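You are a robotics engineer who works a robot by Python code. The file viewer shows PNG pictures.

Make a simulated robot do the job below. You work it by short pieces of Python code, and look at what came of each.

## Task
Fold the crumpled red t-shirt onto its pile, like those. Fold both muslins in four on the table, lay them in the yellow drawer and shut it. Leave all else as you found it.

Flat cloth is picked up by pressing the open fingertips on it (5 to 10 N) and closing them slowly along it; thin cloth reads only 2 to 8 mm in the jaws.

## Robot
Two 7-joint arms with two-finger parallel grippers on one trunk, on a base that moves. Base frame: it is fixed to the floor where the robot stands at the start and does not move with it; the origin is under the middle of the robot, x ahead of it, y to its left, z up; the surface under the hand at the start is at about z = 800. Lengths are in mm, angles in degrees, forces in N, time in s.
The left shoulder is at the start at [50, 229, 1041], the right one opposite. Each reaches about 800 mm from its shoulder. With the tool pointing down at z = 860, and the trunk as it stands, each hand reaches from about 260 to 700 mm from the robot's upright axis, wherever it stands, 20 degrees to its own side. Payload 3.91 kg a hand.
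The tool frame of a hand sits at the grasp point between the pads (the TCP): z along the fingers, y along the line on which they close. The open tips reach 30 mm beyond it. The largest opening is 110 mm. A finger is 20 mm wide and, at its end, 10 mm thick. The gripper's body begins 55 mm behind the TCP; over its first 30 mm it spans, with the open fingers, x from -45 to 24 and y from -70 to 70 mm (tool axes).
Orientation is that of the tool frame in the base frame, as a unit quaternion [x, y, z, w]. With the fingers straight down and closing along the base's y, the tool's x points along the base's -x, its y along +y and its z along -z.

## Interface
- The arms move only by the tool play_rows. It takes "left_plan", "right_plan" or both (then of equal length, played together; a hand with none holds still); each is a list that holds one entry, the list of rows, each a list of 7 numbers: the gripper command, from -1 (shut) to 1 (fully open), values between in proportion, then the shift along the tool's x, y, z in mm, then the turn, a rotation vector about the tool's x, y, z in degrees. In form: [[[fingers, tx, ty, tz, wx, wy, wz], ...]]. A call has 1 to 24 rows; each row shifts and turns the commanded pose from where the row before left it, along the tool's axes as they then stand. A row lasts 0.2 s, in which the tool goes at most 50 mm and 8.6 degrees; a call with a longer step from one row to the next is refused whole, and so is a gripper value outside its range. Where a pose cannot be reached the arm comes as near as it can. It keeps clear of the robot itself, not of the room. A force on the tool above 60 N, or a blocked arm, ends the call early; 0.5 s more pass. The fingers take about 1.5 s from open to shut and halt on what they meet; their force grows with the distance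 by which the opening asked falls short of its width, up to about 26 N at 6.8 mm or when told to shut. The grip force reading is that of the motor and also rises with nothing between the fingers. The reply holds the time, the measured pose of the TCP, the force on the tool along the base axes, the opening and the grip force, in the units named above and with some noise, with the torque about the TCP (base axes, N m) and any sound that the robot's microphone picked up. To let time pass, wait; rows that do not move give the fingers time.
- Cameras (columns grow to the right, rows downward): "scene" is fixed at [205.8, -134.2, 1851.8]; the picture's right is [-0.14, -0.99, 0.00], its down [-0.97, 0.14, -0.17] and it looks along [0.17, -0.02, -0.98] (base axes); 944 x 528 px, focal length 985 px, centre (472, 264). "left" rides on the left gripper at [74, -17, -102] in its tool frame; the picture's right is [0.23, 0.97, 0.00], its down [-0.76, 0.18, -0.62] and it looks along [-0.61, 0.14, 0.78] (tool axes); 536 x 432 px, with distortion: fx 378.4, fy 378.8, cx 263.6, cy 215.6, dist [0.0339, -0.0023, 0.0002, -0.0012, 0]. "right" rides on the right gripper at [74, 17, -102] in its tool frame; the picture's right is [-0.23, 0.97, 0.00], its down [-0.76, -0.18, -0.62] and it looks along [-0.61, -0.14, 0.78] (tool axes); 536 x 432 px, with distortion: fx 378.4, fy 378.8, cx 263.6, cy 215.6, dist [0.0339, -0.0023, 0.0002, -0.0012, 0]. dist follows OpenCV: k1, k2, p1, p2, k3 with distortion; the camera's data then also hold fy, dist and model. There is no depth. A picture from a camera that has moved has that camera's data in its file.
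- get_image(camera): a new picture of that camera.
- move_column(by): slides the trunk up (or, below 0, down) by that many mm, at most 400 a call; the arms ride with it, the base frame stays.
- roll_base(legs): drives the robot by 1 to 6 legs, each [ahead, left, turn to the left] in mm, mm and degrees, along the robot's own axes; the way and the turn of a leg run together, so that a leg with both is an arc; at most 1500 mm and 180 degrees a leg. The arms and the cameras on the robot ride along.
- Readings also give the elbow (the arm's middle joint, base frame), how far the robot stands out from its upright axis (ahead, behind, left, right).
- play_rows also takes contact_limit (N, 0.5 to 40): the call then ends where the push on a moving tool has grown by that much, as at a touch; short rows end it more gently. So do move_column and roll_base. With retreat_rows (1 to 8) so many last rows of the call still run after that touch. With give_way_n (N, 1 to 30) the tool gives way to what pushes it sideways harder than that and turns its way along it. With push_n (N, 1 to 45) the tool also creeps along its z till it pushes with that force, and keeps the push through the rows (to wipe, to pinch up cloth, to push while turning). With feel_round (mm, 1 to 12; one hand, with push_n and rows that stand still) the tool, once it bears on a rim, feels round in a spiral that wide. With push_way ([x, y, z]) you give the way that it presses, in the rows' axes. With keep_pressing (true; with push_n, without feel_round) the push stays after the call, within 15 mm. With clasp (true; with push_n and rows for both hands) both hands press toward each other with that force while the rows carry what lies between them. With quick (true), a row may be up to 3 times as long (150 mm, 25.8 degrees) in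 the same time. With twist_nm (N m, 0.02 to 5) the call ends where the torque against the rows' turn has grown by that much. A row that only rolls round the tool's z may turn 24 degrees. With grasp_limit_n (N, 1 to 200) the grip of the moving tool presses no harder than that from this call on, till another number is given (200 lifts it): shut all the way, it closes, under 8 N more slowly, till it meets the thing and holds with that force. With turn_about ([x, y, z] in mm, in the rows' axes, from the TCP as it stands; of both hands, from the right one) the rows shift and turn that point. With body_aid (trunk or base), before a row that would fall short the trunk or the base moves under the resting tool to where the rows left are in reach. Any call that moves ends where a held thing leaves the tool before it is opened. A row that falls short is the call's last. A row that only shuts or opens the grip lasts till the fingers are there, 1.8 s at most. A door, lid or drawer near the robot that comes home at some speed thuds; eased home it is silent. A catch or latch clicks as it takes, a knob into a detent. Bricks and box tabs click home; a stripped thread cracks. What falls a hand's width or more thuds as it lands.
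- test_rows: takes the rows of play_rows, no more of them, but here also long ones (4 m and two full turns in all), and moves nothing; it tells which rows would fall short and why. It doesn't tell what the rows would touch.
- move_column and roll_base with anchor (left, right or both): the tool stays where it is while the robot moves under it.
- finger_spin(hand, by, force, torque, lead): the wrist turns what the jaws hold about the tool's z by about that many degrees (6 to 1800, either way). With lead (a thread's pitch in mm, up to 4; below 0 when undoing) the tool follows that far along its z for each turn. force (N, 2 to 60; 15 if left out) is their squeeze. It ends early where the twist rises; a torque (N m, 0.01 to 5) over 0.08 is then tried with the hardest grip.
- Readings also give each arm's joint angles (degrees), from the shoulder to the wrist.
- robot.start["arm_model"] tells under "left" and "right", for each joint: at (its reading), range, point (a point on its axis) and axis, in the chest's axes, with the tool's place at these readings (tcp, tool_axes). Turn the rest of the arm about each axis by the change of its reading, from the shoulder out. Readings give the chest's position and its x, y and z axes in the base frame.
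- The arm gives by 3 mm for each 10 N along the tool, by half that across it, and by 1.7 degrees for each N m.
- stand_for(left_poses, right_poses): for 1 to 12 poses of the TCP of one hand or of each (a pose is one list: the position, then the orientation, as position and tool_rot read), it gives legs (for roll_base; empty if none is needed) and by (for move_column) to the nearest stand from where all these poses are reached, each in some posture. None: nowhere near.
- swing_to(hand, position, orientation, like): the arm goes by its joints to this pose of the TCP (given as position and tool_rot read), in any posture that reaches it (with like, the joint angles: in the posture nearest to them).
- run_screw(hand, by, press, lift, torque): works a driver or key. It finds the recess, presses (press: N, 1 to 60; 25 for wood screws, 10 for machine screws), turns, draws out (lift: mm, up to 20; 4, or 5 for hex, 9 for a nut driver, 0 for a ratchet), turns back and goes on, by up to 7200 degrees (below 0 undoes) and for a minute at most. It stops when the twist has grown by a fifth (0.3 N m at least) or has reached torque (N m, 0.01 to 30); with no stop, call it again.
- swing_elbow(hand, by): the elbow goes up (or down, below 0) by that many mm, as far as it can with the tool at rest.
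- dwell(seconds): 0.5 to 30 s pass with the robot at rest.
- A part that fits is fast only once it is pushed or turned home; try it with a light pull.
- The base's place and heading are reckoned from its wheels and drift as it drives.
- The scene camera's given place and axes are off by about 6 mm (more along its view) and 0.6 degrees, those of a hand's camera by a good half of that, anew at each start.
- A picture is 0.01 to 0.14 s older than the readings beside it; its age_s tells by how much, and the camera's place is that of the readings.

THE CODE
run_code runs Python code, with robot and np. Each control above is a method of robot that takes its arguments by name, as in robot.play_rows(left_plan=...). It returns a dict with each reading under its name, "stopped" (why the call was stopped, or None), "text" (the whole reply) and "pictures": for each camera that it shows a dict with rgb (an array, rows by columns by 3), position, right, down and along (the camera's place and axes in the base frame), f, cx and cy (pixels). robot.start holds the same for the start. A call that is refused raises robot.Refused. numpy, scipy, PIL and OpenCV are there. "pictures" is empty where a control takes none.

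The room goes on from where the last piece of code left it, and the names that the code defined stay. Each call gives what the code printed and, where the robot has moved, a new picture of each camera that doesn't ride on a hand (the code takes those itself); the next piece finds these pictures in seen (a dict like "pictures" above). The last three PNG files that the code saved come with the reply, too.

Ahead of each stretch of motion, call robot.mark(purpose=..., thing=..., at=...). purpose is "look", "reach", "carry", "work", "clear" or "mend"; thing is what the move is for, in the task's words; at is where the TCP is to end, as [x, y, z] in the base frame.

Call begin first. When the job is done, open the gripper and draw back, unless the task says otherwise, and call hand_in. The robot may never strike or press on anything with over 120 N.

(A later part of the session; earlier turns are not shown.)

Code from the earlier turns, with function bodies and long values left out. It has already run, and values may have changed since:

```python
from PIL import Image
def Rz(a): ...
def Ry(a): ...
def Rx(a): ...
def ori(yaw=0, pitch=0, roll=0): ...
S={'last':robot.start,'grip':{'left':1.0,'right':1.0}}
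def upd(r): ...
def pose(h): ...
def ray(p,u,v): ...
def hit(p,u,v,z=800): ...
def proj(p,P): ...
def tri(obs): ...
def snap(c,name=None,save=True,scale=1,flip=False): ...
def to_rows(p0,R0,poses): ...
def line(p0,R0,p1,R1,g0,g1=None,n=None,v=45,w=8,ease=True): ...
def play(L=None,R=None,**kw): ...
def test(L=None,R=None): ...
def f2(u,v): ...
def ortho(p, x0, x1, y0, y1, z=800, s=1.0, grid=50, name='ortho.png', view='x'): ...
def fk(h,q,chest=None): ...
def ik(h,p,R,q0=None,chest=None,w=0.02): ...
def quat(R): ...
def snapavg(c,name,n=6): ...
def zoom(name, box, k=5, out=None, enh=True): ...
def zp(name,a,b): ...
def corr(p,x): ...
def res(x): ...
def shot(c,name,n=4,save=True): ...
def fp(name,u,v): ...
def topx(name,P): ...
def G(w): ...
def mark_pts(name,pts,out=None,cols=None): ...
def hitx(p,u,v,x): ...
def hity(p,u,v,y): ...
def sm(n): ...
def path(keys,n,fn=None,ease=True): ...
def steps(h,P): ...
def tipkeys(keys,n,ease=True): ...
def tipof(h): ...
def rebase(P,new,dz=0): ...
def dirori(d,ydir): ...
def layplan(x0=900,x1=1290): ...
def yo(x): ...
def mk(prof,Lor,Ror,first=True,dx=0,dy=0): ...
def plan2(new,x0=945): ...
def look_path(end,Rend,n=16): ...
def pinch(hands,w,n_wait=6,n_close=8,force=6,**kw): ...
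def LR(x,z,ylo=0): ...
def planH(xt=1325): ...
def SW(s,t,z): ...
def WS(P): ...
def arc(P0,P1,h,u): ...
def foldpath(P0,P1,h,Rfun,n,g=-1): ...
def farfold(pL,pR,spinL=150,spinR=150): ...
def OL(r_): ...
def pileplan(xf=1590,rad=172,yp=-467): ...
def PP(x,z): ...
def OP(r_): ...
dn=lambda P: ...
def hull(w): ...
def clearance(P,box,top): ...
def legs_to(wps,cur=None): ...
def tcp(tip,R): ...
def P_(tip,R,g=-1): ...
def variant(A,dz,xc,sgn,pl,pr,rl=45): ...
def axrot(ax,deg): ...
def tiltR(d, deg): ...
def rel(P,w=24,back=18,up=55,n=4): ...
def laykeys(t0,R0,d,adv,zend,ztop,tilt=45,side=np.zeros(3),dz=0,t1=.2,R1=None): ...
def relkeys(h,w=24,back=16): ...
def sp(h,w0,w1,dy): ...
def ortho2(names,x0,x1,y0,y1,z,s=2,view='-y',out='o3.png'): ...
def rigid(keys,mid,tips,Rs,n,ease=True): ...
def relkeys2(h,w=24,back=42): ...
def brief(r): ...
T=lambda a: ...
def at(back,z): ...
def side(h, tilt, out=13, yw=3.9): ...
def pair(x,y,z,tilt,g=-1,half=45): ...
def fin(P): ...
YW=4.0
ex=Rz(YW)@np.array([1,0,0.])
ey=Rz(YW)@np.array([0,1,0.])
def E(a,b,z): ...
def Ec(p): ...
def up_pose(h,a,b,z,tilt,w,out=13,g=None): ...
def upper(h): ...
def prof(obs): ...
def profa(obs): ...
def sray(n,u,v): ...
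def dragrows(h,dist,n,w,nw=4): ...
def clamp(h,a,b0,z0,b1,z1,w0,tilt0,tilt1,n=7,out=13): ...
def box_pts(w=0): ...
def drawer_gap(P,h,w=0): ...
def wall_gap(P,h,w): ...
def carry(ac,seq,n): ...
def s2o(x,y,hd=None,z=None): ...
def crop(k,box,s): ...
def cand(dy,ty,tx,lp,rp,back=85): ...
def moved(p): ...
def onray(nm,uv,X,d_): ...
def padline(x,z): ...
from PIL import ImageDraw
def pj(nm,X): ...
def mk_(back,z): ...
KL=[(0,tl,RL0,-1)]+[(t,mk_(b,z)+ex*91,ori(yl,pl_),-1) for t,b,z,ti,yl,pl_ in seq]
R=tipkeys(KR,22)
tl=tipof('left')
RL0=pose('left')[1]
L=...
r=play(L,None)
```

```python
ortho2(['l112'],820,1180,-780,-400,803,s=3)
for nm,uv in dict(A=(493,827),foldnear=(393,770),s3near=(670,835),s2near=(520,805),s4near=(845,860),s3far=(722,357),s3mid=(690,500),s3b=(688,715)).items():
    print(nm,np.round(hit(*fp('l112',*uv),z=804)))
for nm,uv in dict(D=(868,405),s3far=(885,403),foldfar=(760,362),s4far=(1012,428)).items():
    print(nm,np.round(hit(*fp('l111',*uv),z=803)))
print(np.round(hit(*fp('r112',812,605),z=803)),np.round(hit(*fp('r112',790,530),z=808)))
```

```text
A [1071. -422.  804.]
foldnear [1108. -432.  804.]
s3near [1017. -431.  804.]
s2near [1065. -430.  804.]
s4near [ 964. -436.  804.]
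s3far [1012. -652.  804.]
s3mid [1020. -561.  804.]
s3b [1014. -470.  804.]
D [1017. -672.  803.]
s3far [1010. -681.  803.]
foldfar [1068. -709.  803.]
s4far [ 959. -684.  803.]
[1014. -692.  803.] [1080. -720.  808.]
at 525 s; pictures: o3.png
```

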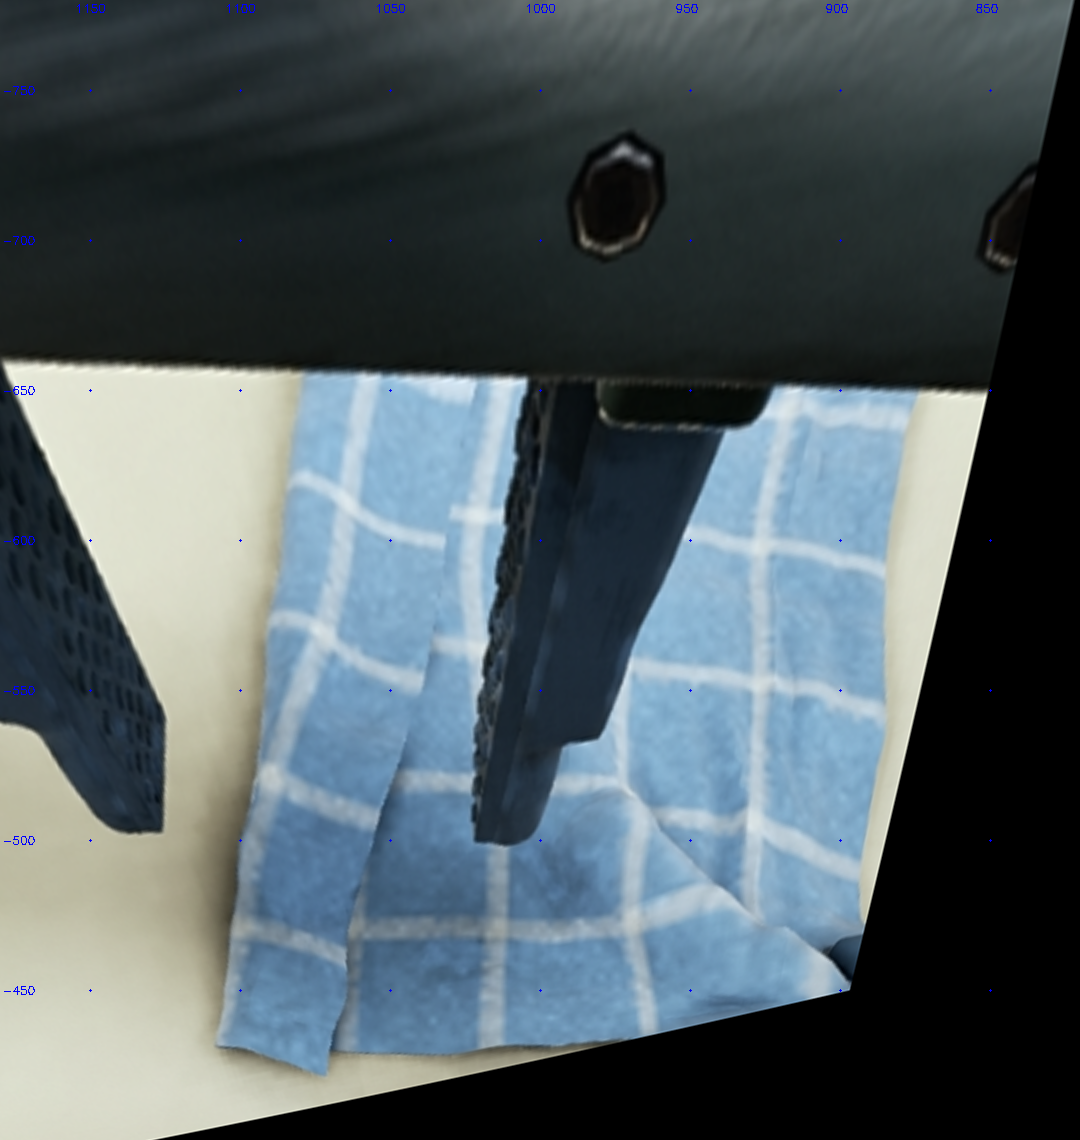

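```python
tl=tipof('left');tr=tipof('right');RL0=pose('left')[1];RR0=pose('right')[1]
Lpre=np.array([1014,-645,862.]);Rpre=np.array([1012,-440,875.])
KL=[(0,tl,RL0,G(50)),(0.6,np.array([1035,-590,915.]),ori(266,14),G(26)),(1,Lpre,ori(264,20),G(24))]
KR=[(0,tr,RR0,G(24)),(0.22,tr-RR0[:,2]*48+[0,0,4],RR0,G(26)),(0.55,np.array([930,-420,900.]),ori(-45,22,-14),G(40)),(1,Rpre,ori(-90,15),G(44))]
L=tipkeys(KL,14);R=[P_(tr,RR0,G(24))]+tipkeys(KR,15);L=[L[0]]+L+[L[-1]]
print(steps('left',L),steps('right',R))
# later poses
lp=np.array([1008,-668,809.]);rp=np.array([1015,-452,809.]);mid=(lp+rp)/2
u=np.array([np.cos(np.radians(50)),np.sin(np.radians(50)),0])
W45=Rz(52)
Lh,Rh=rigid([(0,mid,np.eye(3)),(0.5,mid+[0,0,145],Rz(5)),(1,mid+[-10,-50,145],W45)],mid,(lp,rp),(ori(264,20),ori(-90,15)),2,ease=False)
m2=mid+[-10,-50,145]
Le,Re=rigid([(0,m2,W45),(1,m2+u*140+[0,0,-138],tiltR(-u,45)@W45)],mid,(lp,rp),(ori(264,20),ori(-90,15)),2,ease=False)
print(test(L+[P_(lp,ori(264,20))]+Lh+Le,R+[P_(rp,ori(-90,15))]+Rh+Re))
print([np.round(p[0]) for p in Lh+Le],[np.round(p[0]) for p in Rh+Re])
```

```text
(np.float64(22.6), np.float64(1.6)) (np.float64(18.6), np.float64(13.7))
right hand would fall short: row 5, 6, 7, 8, 9, 10, 11, 12, 13 (row 5: joint 4 at its end (1 is at the shoulder); short by 12.0 mm and 3.0 degrees; another posture of the arm reaches the last pose; with body_aid the robot looks for a place from which the rows are in reach)
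[array([1018., -658.,  982.]), array([1077., -672.,  982.]), array([1129., -610.,  911.]), array([1180., -550.,  835.])] [array([1005., -444.,  983.]), array([ 912., -536.,  983.]), array([ 965., -474.,  912.]), array([1016., -413.,  837.])]
at 525 s; pictures: scene
```

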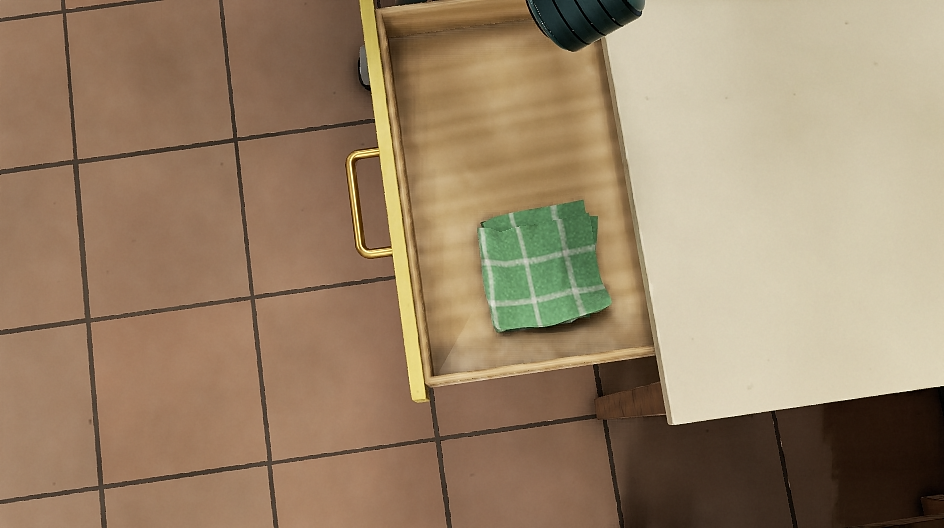

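```python
Rpre=np.array([1012,-448,875.])
KR=[(0,tr,RR0,G(24)),(0.22,tr+ey*26+[0,0,24],side('right',38,12,YW),G(26)),(0.5,np.array([915,-440,888.]),tiltR(np.array([0,-1.,0]),16)@ori(-25,4),G(40)),(1,Rpre,ori(-90,10),G(44))]
L=tipkeys(KL,15);R=[P_(tr,RR0,G(24))]+tipkeys(KR,16);L=[L[0]]+L+[L[-1]]
print(steps('left',L),steps('right',R))
RLp=ori(264,20);RRp=ori(-90,10)
m2=mid+[-25,-80,145]
Lh,Rh=rigid([(0,mid,np.eye(3)),(0.5,mid+[0,0,145],Rz(5)),(1,m2,W45)],mid,(lp,rp),(RLp,RRp),2,ease=False)
Le,Re=rigid([(0,m2,W45),(1,m2+u*140+[0,0,-138],tiltR(-u,45)@W45)],mid,(lp,rp),(RLp,RRp),2,ease=False)
print(test(L+[P_(lp,RLp)]+Lh+Le,R+[P_(rp,RRp)]+Rh+Re))
def handgap(L,R):
    out=[]
    for (p,A,g),(q,B_,g2) in zip(L,R):
        X=p+hull((g+1)*55)@A.T;Y=q+hull((g2+1)*55)@B_.T
        out.append(round(np.min(np.linalg.norm(X[:,None]-Y[None],axis=2))))
    return out
print(handgap(L+[P_(lp,RLp)]+Lh+Le,R+[P_(rp,RRp)]+Rh+Re))
print([c[1] for c in clearance(Le+Re,(0,1,0,1),0)])
```

```text
(np.float64(21.1), np.float64(1.5)) (np.float64(18.0), np.float64(9.5))
right hand would fall short: row 5, 6, 7, 8, 9 (row 5: joint 4 at its end (1 is at the shoulder); short by 4.0 mm and 1.0 degrees; another posture of the arm reaches the last pose; with body_aid the robot looks for a place from which the rows are in reach)
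[94, 95, 93, 92, 88, 79, 71, 65, 59, 52, 47, 41, 32, 26, 21, 24, 22, 41, 41, 41, 41, 41]
[77, 4, 79, 7]
at 525 s; pictures: scene
```

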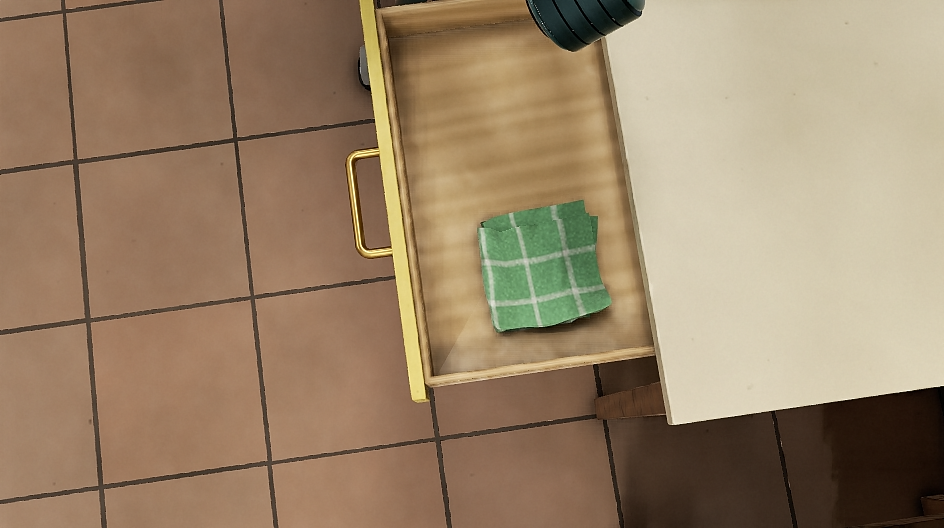

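```python
RLp=ori(264,12);RRp=ori(-90,14)
Lpre=np.array([1014,-656,862.]);Rpre=np.array([1012,-445,868.])
KL=[(0,tl,RL0,G(50)),(0.6,np.array([1035,-600,915.]),ori(266,9),G(26)),(1,Lpre,RLp,G(24))]
KR=[(0,tr,RR0,G(24)),(0.2,tr+ey*19+[-3,0,25],side('right',36,12,YW),G(26)),(0.46,np.array([918,-450,884.]),tiltR(np.array([0,-1.,0]),14)@ori(-22,4),G(40)),(1,Rpre,RRp,G(44))]
L=tipkeys(KL,16);R=[P_(tr,RR0,G(24))]+tipkeys(KR,18);L=[L[0]]+L+[L[-1]]*2
print(steps('left',L),steps('right',R))
Lh,Rh=rigid([(0,mid,np.eye(3)),(0.5,mid+[0,0,145],Rz(5)),(1,m2,W45)],mid,(lp,rp),(RLp,RRp),2,ease=False)
Le,Re=rigid([(0,m2,W45),(1,m2+u*140+[0,0,-138],tiltR(-u,45)@W45)],mid,(lp,rp),(RLp,RRp),2,ease=False)
tt=test(L+[P_(lp,RLp)]+Lh+Le,R+[P_(rp,RRp)]+Rh+Re);print(tt)
print(handgap(L+[P_(lp,RLp)]+Lh+Le,R+[P_(rp,RRp)]+Rh+Re))
if 'every row' in tt and steps('right',R)[1]<8.6:
    robot.mark(purpose='mend',thing='blue muslin (middle line)',at=[float(v) for v in L[-1][0]])
    r=play(L,R);brief(r)
    shot('left','l113');shot('right','r113')
    ortho2(['l113','r113'],840,1140,-760,-390,803,s=2.5)
```

```text
(np.float64(21.6), np.float64(0.8)) (np.float64(15.4), np.float64(8.4))
right hand would fall short: row 6 (row 6: joint 4 at its end (1 is at the shoulder); short by 7.0 mm and 4.0 degrees; another posture of the arm reaches the last pose; with body_aid the robot looks for a place from which the rows are in reach)
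[94, 95, 93, 91, 88, 81, 72, 64, 60, 59, 55, 54, 55, 55, 56, 58, 58, 61, 63, 67, 67, 67, 67, 67]
at 525 s; pictures: scene
```

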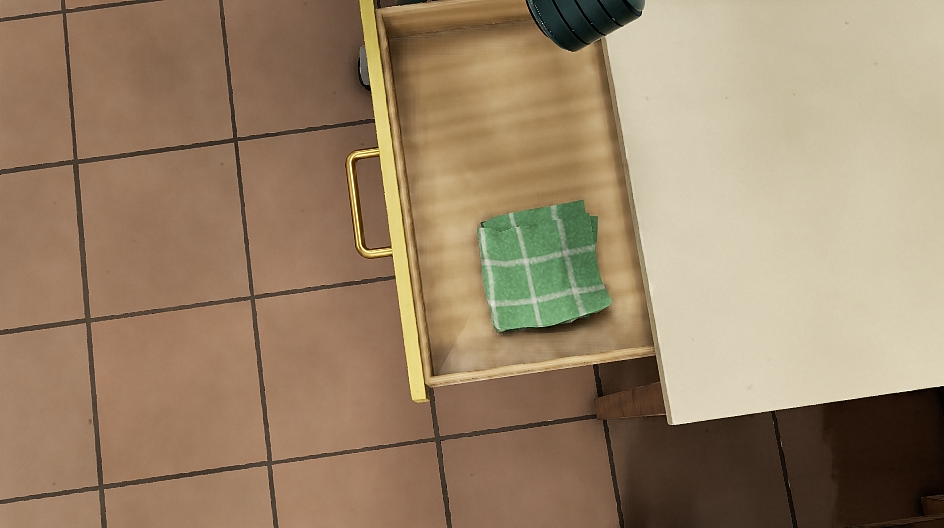

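```python
for (b_,z_,ti,y2,t2) in [(14,24,33,-458,12),(10,22,32,-462,12),(8,22,30,-466,10)]:
    KR=[(0,tr,RR0,G(24)),(0.2,tr+ey*b_+[-5,0,z_],side('right',ti,14,YW),G(26)),(0.46,np.array([918,y2,884.]),tiltR(np.array([0,-1.,0]),t2)@ori(-22,4),G(40)),(1,Rpre,RRp,G(44))]
    R=[P_(tr,RR0,G(24))]+tipkeys(KR,18)
    tt=test(L,R);print(tt,steps('right',R))
    if 'every row' in tt and steps('right',R)[1]<8.6:
        robot.mark(purpose='mend',thing='blue muslin (middle line)',at=[float(v) for v in L[-1][0]])
        r=play(L,R);brief(r)
        shot('left','l113');shot('right','r113')
        ortho2(['l113','r113'],840,1140,-760,-390,803,s=2.5)
        break
```

```text
every row is in reach (np.float64(16.0), np.float64(8.5))
t=529.7 stopped=None
 left: p=[1013.4, -649.8, 891.0] F=[-0.2, 0.3, 0.0] w=24.6 gf=0.1 J=[88.5, -7.2, -112.8, 55.3, 91.6, -63.5, 54.0]
 right: p=[1011.5, -437.7, 897.4] F=[0.0, -0.1, 0.3] w=44.3 gf=0.0 J=[59.4, 27.1, -83.5, 125.0, 48.9, -100.6, 96.8]
 base=[1041.2, -93.9, -85.0] chest=[1040.3, -96.0, 1188.3] {'stops so far': 1}
at 530 s; pictures: scene, l113.png, r113.png, o3.png
```

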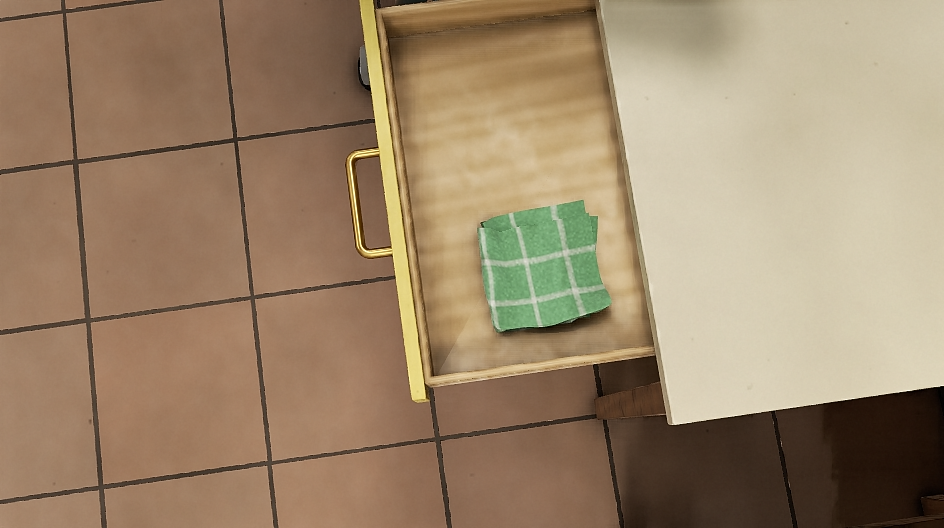

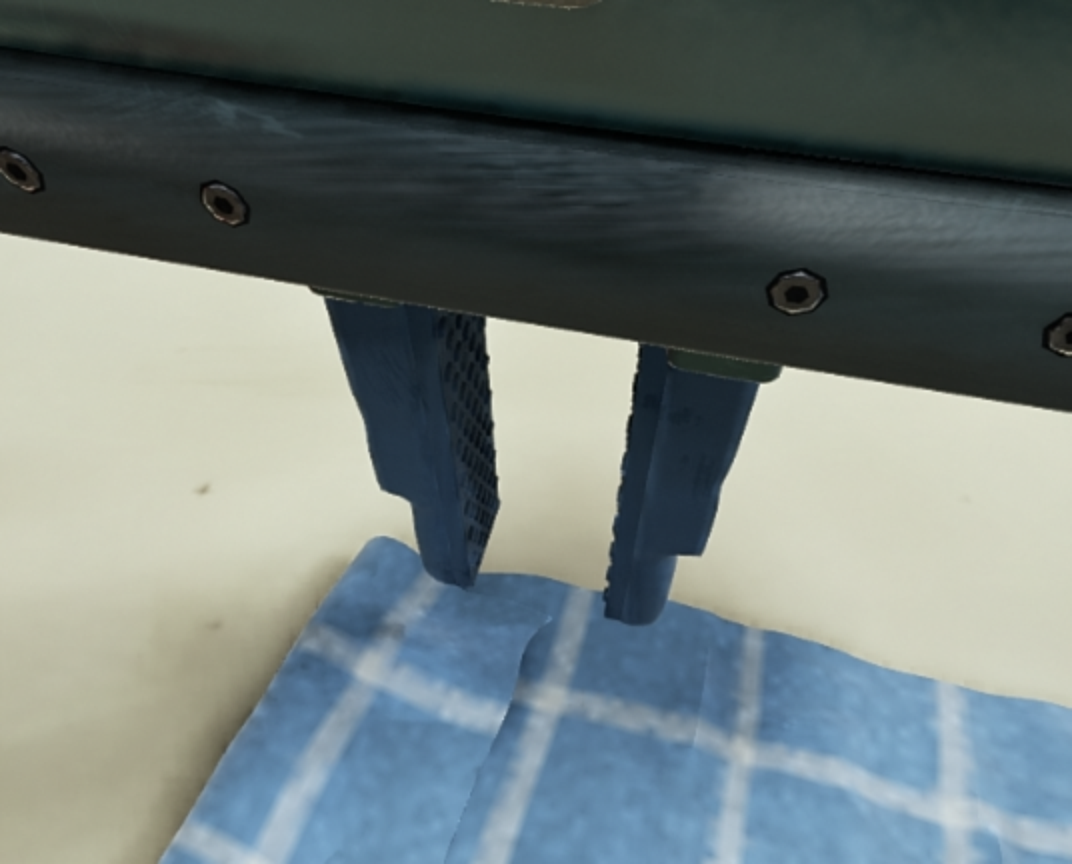

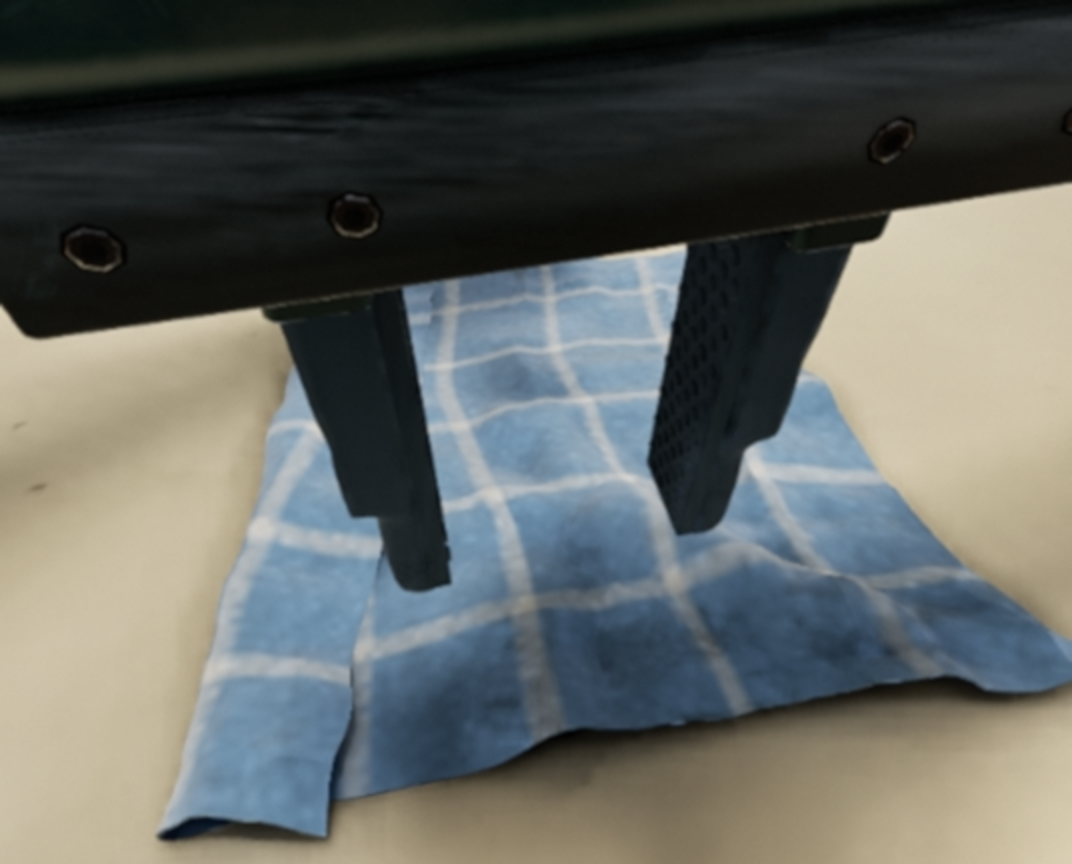

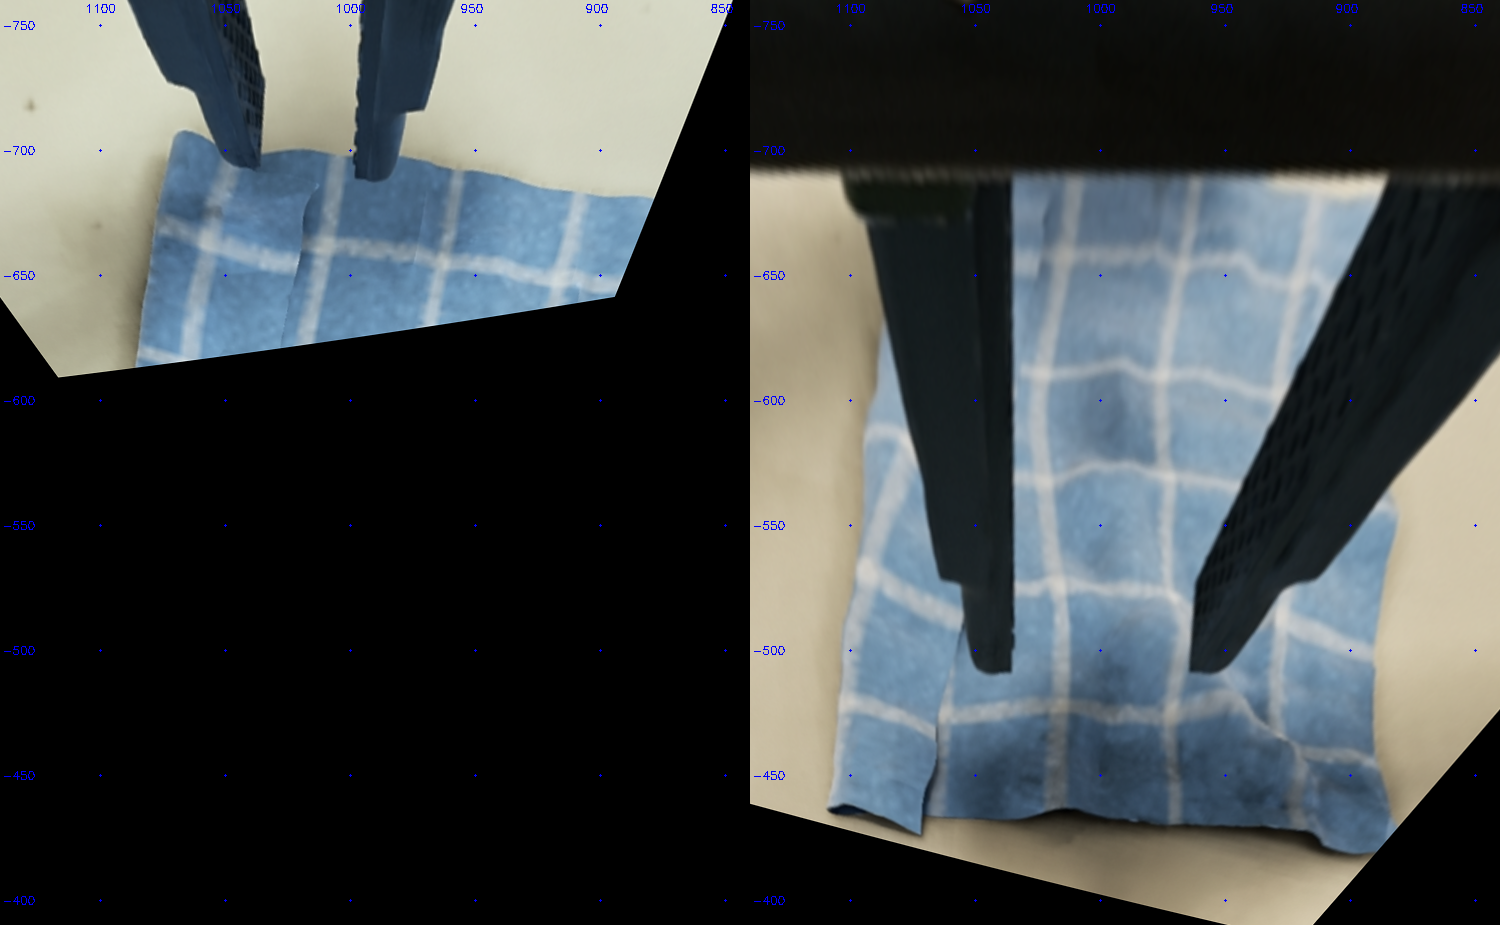

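```python
tl=tipof('left')
ls=np.array([1013,-672,810.])
L=tipkeys([(0,tl,RLp,G(24)),(1,ls,RLp,G(24))],3)
robot.mark(purpose='mend',thing='blue muslin (stroke the folded strip aside)',at=[float(v) for v in L[-1][0]+RLp[:,1]*27])
r=play(L,None)
rows=[[G(24),0,0,0,0,0,0]]*4+[[float(G(24+54*(i+1)/7)),0,27/7,0,0,0,0] for i in range(7)]
r=upd(robot.play_rows(left_plan=[rows],push_n=4));S['grip']['left']=G(78);brief(r)
print(tipof('left'))
shot('left','l114')
```

```text
t=533.4 stopped=None
 left: p=[1040.6, -669.8, 832.7] F=[-1.3, 0.5, 3.9] w=78.1 gf=0.1 J=[80.0, -7.5, -112.7, 45.2, 88.6, -59.1, 46.0]
 right: p=[1011.4, -437.0, 897.1] F=[0.1, 0.0, 0.2] w=44.3 gf=0.0 J=[59.3, 27.2, -83.6, 125.2, 48.7, -100.5, 96.9]
 base=[1041.2, -93.9, -85.0] chest=[1040.3, -95.6, 1188.3] {'stops so far': 1}
[1039.943 -676.142  803.385]
at 533 s; pictures: scene, l114.png
```

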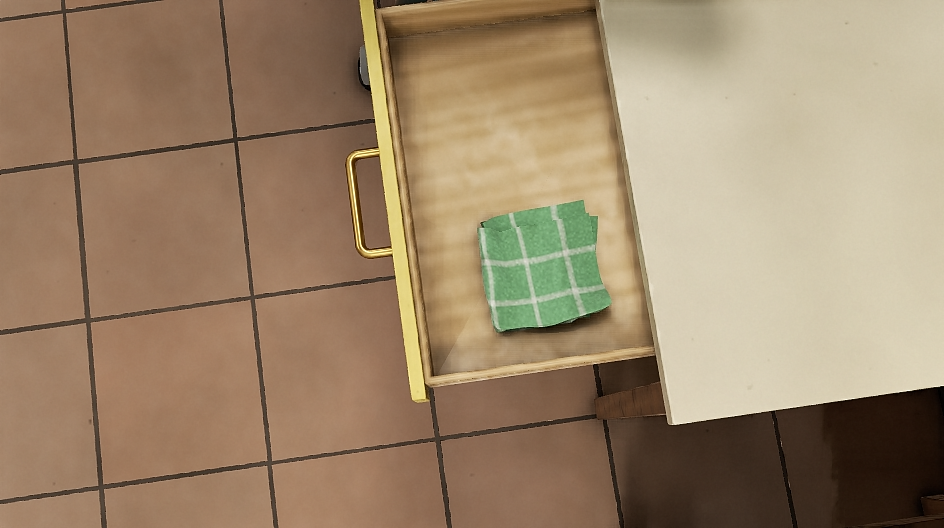

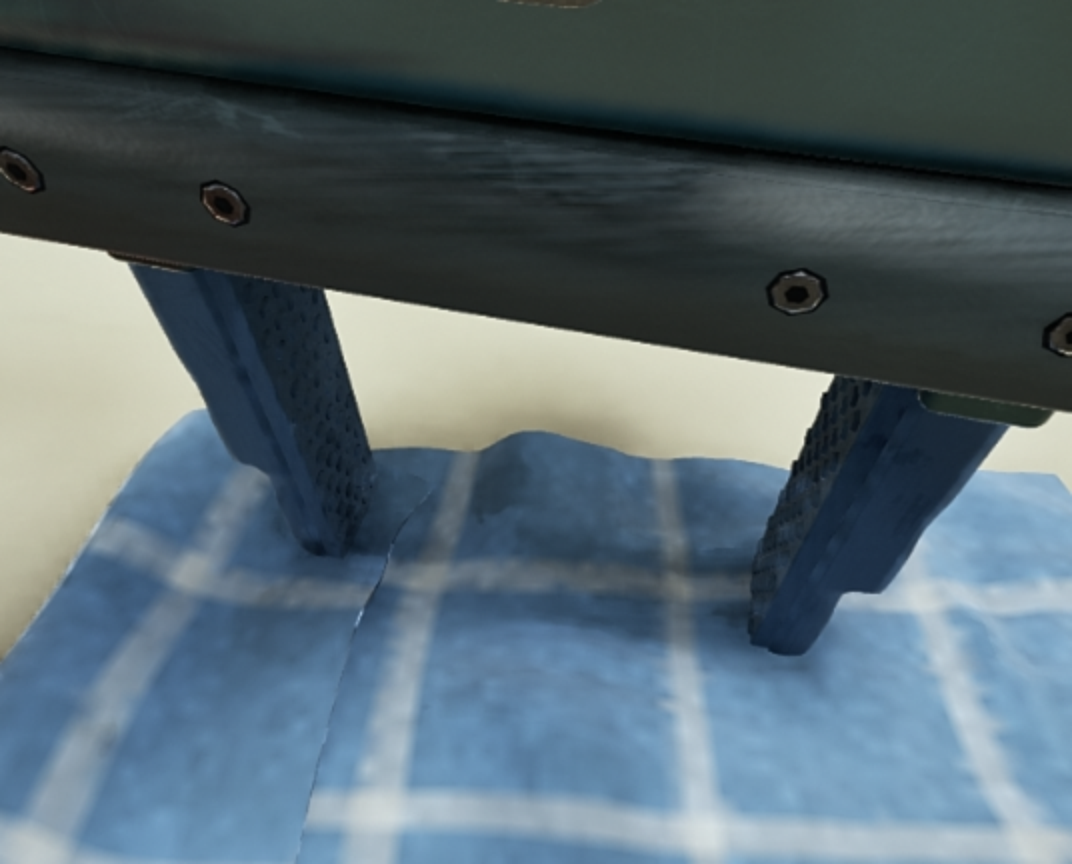

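```python
print(S['last']['left_moment'],S['last']['left_wrist_force'])
rows=[[G(78),0,0,0,-1.7,0,0]]+[[G(78),0,0,0,0,0,0]]*3
r=upd(robot.play_rows(left_plan=[rows],push_n=8));brief(r)
print(r['left_moment'],tipof('left'),pose('left')[1][:,1])
```

```text
[-0.06, -0.15, 0.02] [-1.3, 0.5, 3.9]
t=534.4 stopped=None
 left: p=[1040.7, -670.0, 832.8] F=[0.2, 1.8, 7.7] w=78.3 gf=0.0 J=[80.0, -7.9, -112.8, 44.6, 88.4, -59.5, 46.3]
 right: p=[1011.5, -436.7, 897.1] F=[0.0, 0.0, 0.4] w=44.3 gf=0.1 J=[59.3, 27.2, -83.6, 125.2, 48.7, -100.5, 96.9]
 base=[1041.3, -93.9, -85.0] chest=[1040.3, -95.0, 1188.4] {'left_mean force': [0.18, 1.73, 7.38], 'right_mean force': [0.04, 0.06, 0.4], 'stops so far': 1}
[0.02, 0.24, -0.06] [1040.314 -676.358  803.484] [ 0.994 -0.107  0.01 ]
at 534 s; pictures: scene
```

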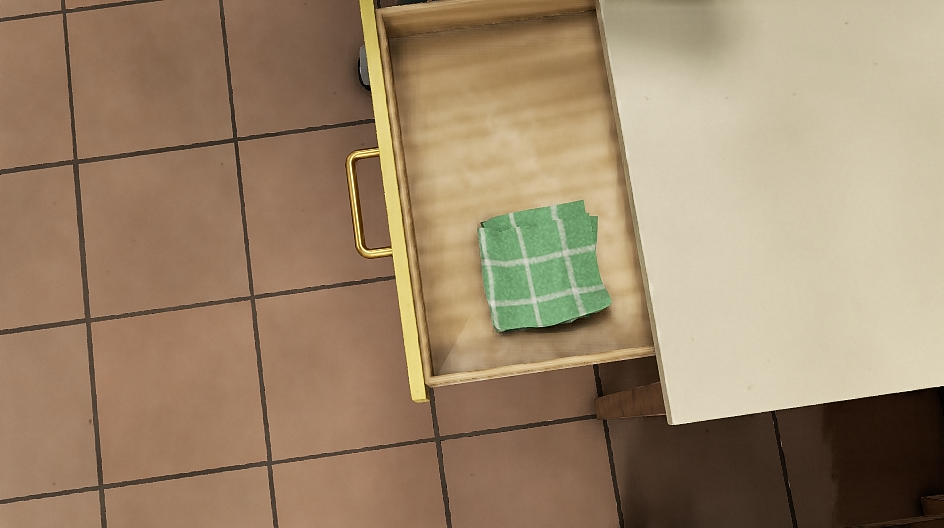

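```python
rows=[[float(G(78+32*(i+1)/5)),0,16/5,0,0.3/5,0,0] for i in range(5)]
r=upd(robot.play_rows(left_plan=[rows],push_n=8));S['grip']['left']=1;brief(r)
print(r['left_moment'],tipof('left'))
shot('left','l115');shot('right','r115')
```

```text
t=535.8 stopped=None
 left: p=[1055.5, -672.5, 832.6] F=[-1.6, 0.4, 5.6] w=109.6 gf=0.1 J=[80.3, -5.3, -112.5, 46.9, 88.0, -59.2, 46.1]
 right: p=[1011.2, -436.9, 897.2] F=[0.1, 0.0, 0.4] w=44.3 gf=0.1 J=[59.4, 27.2, -83.6, 125.2, 48.7, -100.5, 96.9]
 base=[1041.2, -93.9, -85.0] chest=[1040.1, -95.2, 1188.4] {'stops so far': 1}
[0.0, 0.28, 0.0] [1055.043 -678.851  803.284]
at 536 s; pictures: scene, l115.png, r115.png
```

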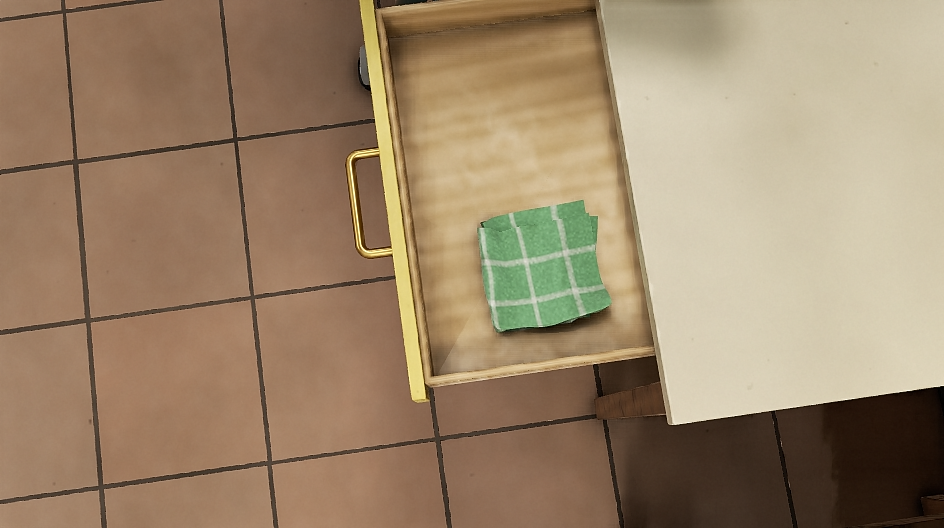

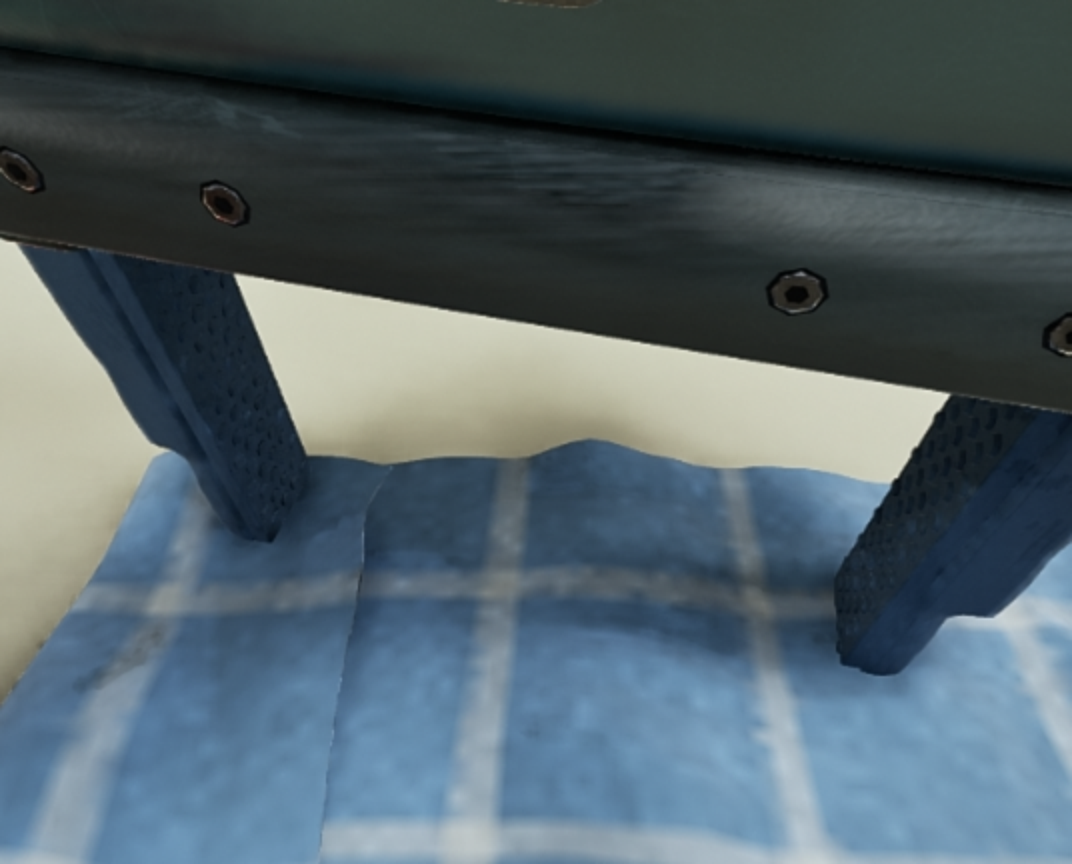

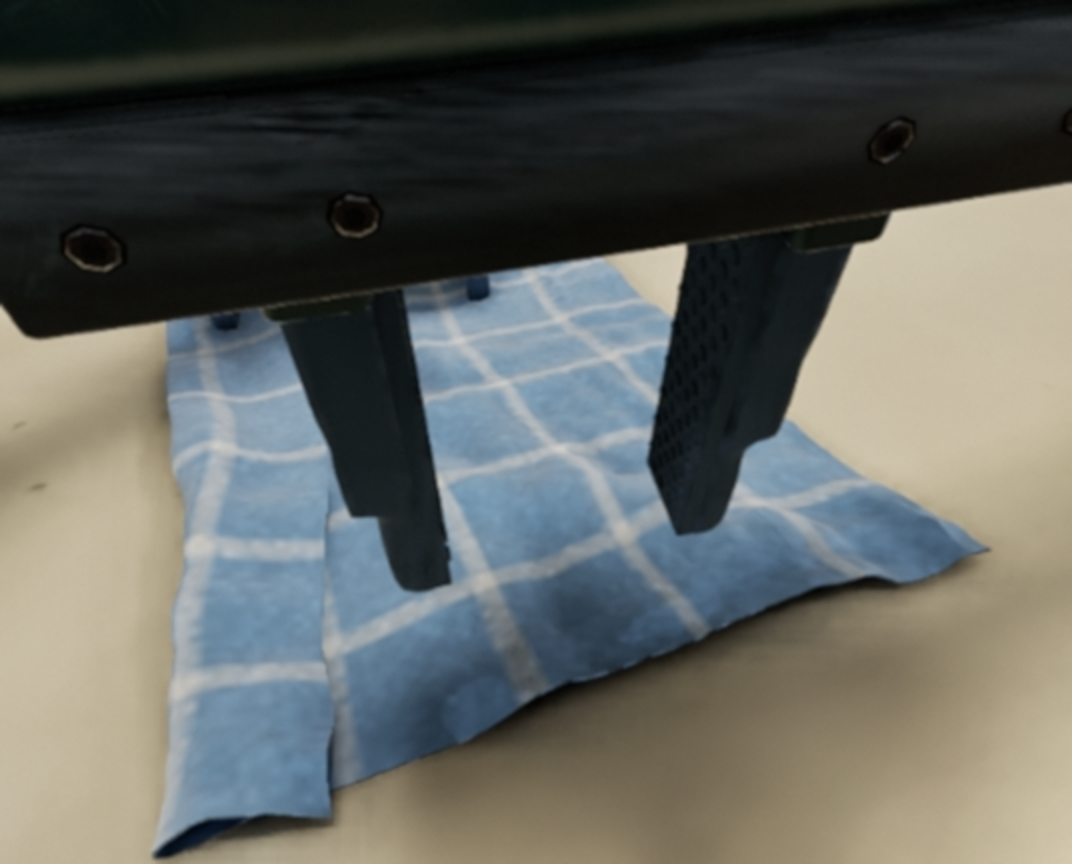

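```python
ortho2(['l115','r115'],860,1160,-760,-390,802,s=2.5)
for nm,uv in dict(s3hem=(514,458),s3x=(503,585),s3x2=(475,840),edge1=(365,520),edge2=(360,590),s4hem=(733,468),s4x=(755,600)).items():
    print(nm,np.round(hit(*fp('l115',*uv),z=802),1))
for nm,uv in dict(s3hem=(532,697),s3x=(483,585),s3x2=(443,478),s4hem=(703,635),s2hem=(345,786),B=(990,548),s4x=(625,533)).items():
    print(nm,np.round(hit(*fp('r115',*uv),z=802),1),np.round(hit(*fp('r115',*uv),z=808),1))
print(tipof('right'))
```

```text
s3hem [1066.4 -708.9  802. ]
s3x [1062.8 -672.   802. ]
s3x2 [1059.1 -625.9  802. ]
edge1 [1093.8 -684.3  802. ]
edge2 [1089.2 -666.6  802. ]
s4hem [1016.1 -714.4  802. ]
s4x [1014.6 -676.4  802. ]
s3hem [1019.7 -448.1  802. ] [1020.1 -444.3  808. ]
s3x [1026.1 -488.4  802. ] [1026.3 -483.1  808. ]
s3x2 [1032.1 -540.2  802. ] [1032.1 -533.1  808. ]
s4hem [ 970.4 -454.7  802. ] [ 972.5 -450.6  808. ]
s2hem [1067.5 -436.8  802. ] [1066.2 -433.3  808. ]
B [ 878.  -462.4  802. ] [ 883.3 -458.   808. ]
s4x [ 979.1 -497.2  802. ] [ 980.9 -491.7  808. ]
[1011.242 -444.264  868.118]
at 536 s; pictures: o3.png
```

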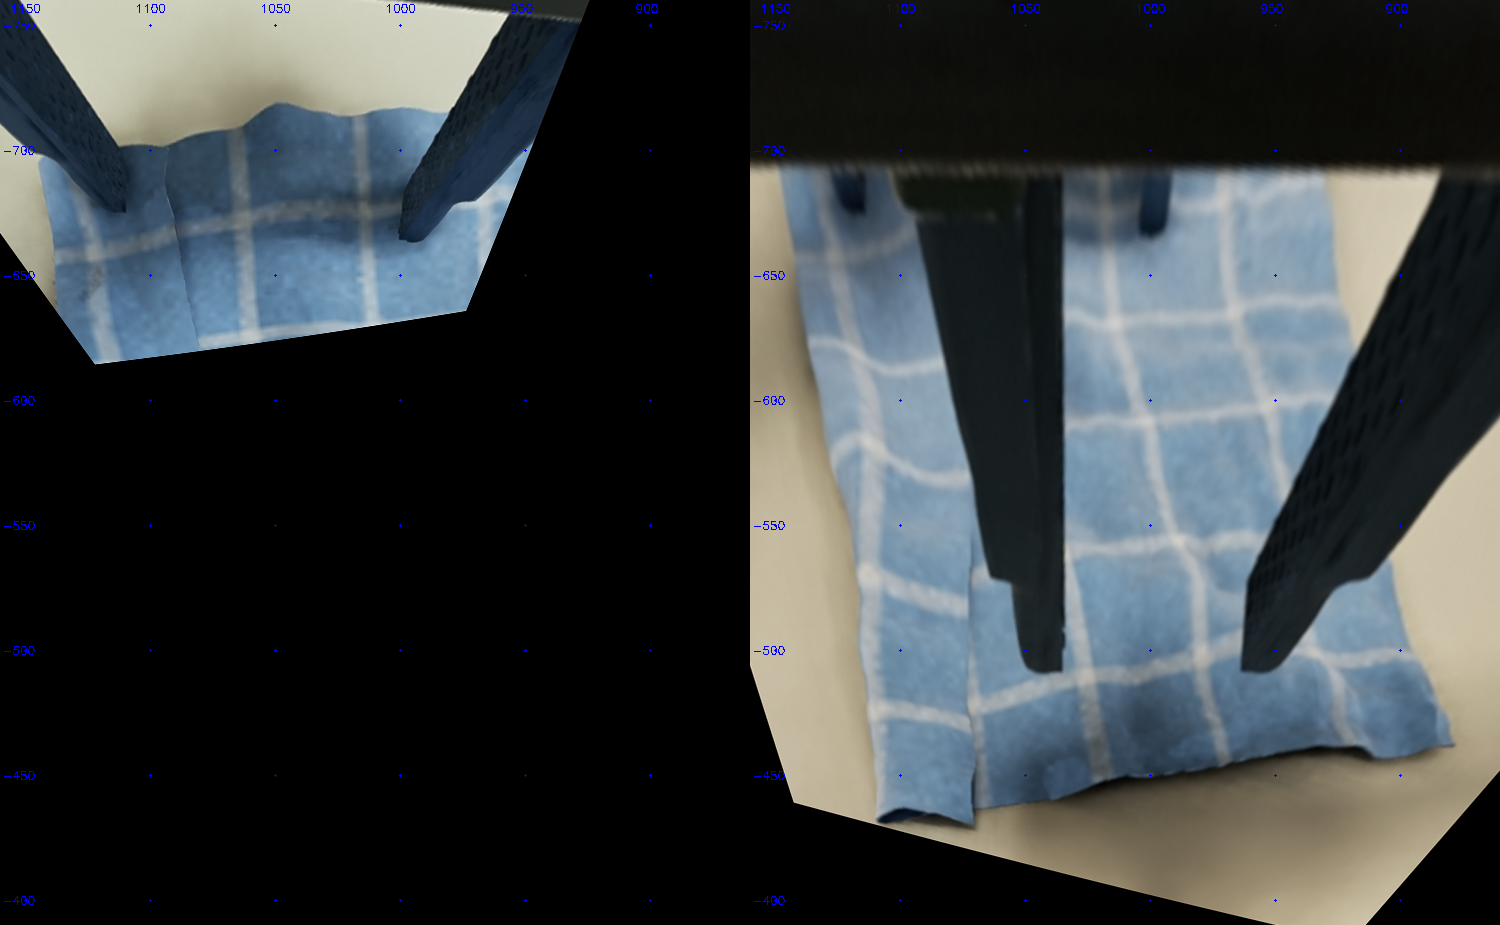

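```python
tl=tipof('left');tr=tipof('right')
RLp=ori(279,11);RRp=ori(-80,12)
lp=np.array([1056.8,-689,811.]);rp=np.array([1016.3,-470,812.])
L=tipkeys([(0,tl,pose('left')[1],1),(0.2,tl+[0,0,16],pose('left')[1],1),(0.75,lp+[0,0,10],RLp,G(40)),(1,lp,RLp,G(40))],8)
R=tipkeys([(0,tr,pose('right')[1],G(44)),(0.7,rp+[0,2,16],RRp,G(40)),(1,rp,RRp,G(40))],8)
print(steps('left',L),steps('right',R),test(L,R),handgap(L,R))
robot.mark(purpose='mend',thing='blue muslin (first fold, pinch the middle line)',at=[float(v) for v in L[-1][0]])
r=play(L,R);brief(r)
shot('left','l116');shot('right','r116')
for h,nm in(('left','l116'),('right','r116')):
    t_=tipof(h);Rn=pose(h)[1];t0=t_+Rn[:,2]*((802-t_[2])/Rn[2,2])
    im=Image.open(nm+'.png').convert('RGB');dr=ImageDraw.Draw(im)
    for yy,c in((0,'red'),(20,'yellow'),(-20,'yellow'),(28,'lime'),(-28,'lime')):
        dr.line([pj(nm,t0+Rn@[10,yy,0]),pj(nm,t0+Rn@[-10,yy,0])],fill=c,width=2)
    im.save(nm+'.png')
```

```text
(np.float64(9.2), np.float64(4.3)) (np.float64(11.2), np.float64(2.3)) every row is in reach [78, 69, 66, 71, 75, 76, 75, 75]
t=537.9 stopped=None
 left: p=[1057.4, -683.1, 836.5] F=[-0.3, 0.1, -0.2] w=40.1 gf=0.1 J=[79.0, -10.1, -110.9, 37.0, 88.4, -64.3, 55.2]
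 right: p=[1015.3, -464.3, 841.7] F=[-0.1, 0.0, 0.3] w=41.4 gf=0.1 J=[57.9, 28.4, -88.1, 115.3, 46.7, -87.9, 81.8]
 base=[1041.3, -93.9, -85.0] chest=[1040.4, -95.8, 1187.5] {'stops so far': 1}
at 538 s; pictures: scene, l116.png, r116.png
```

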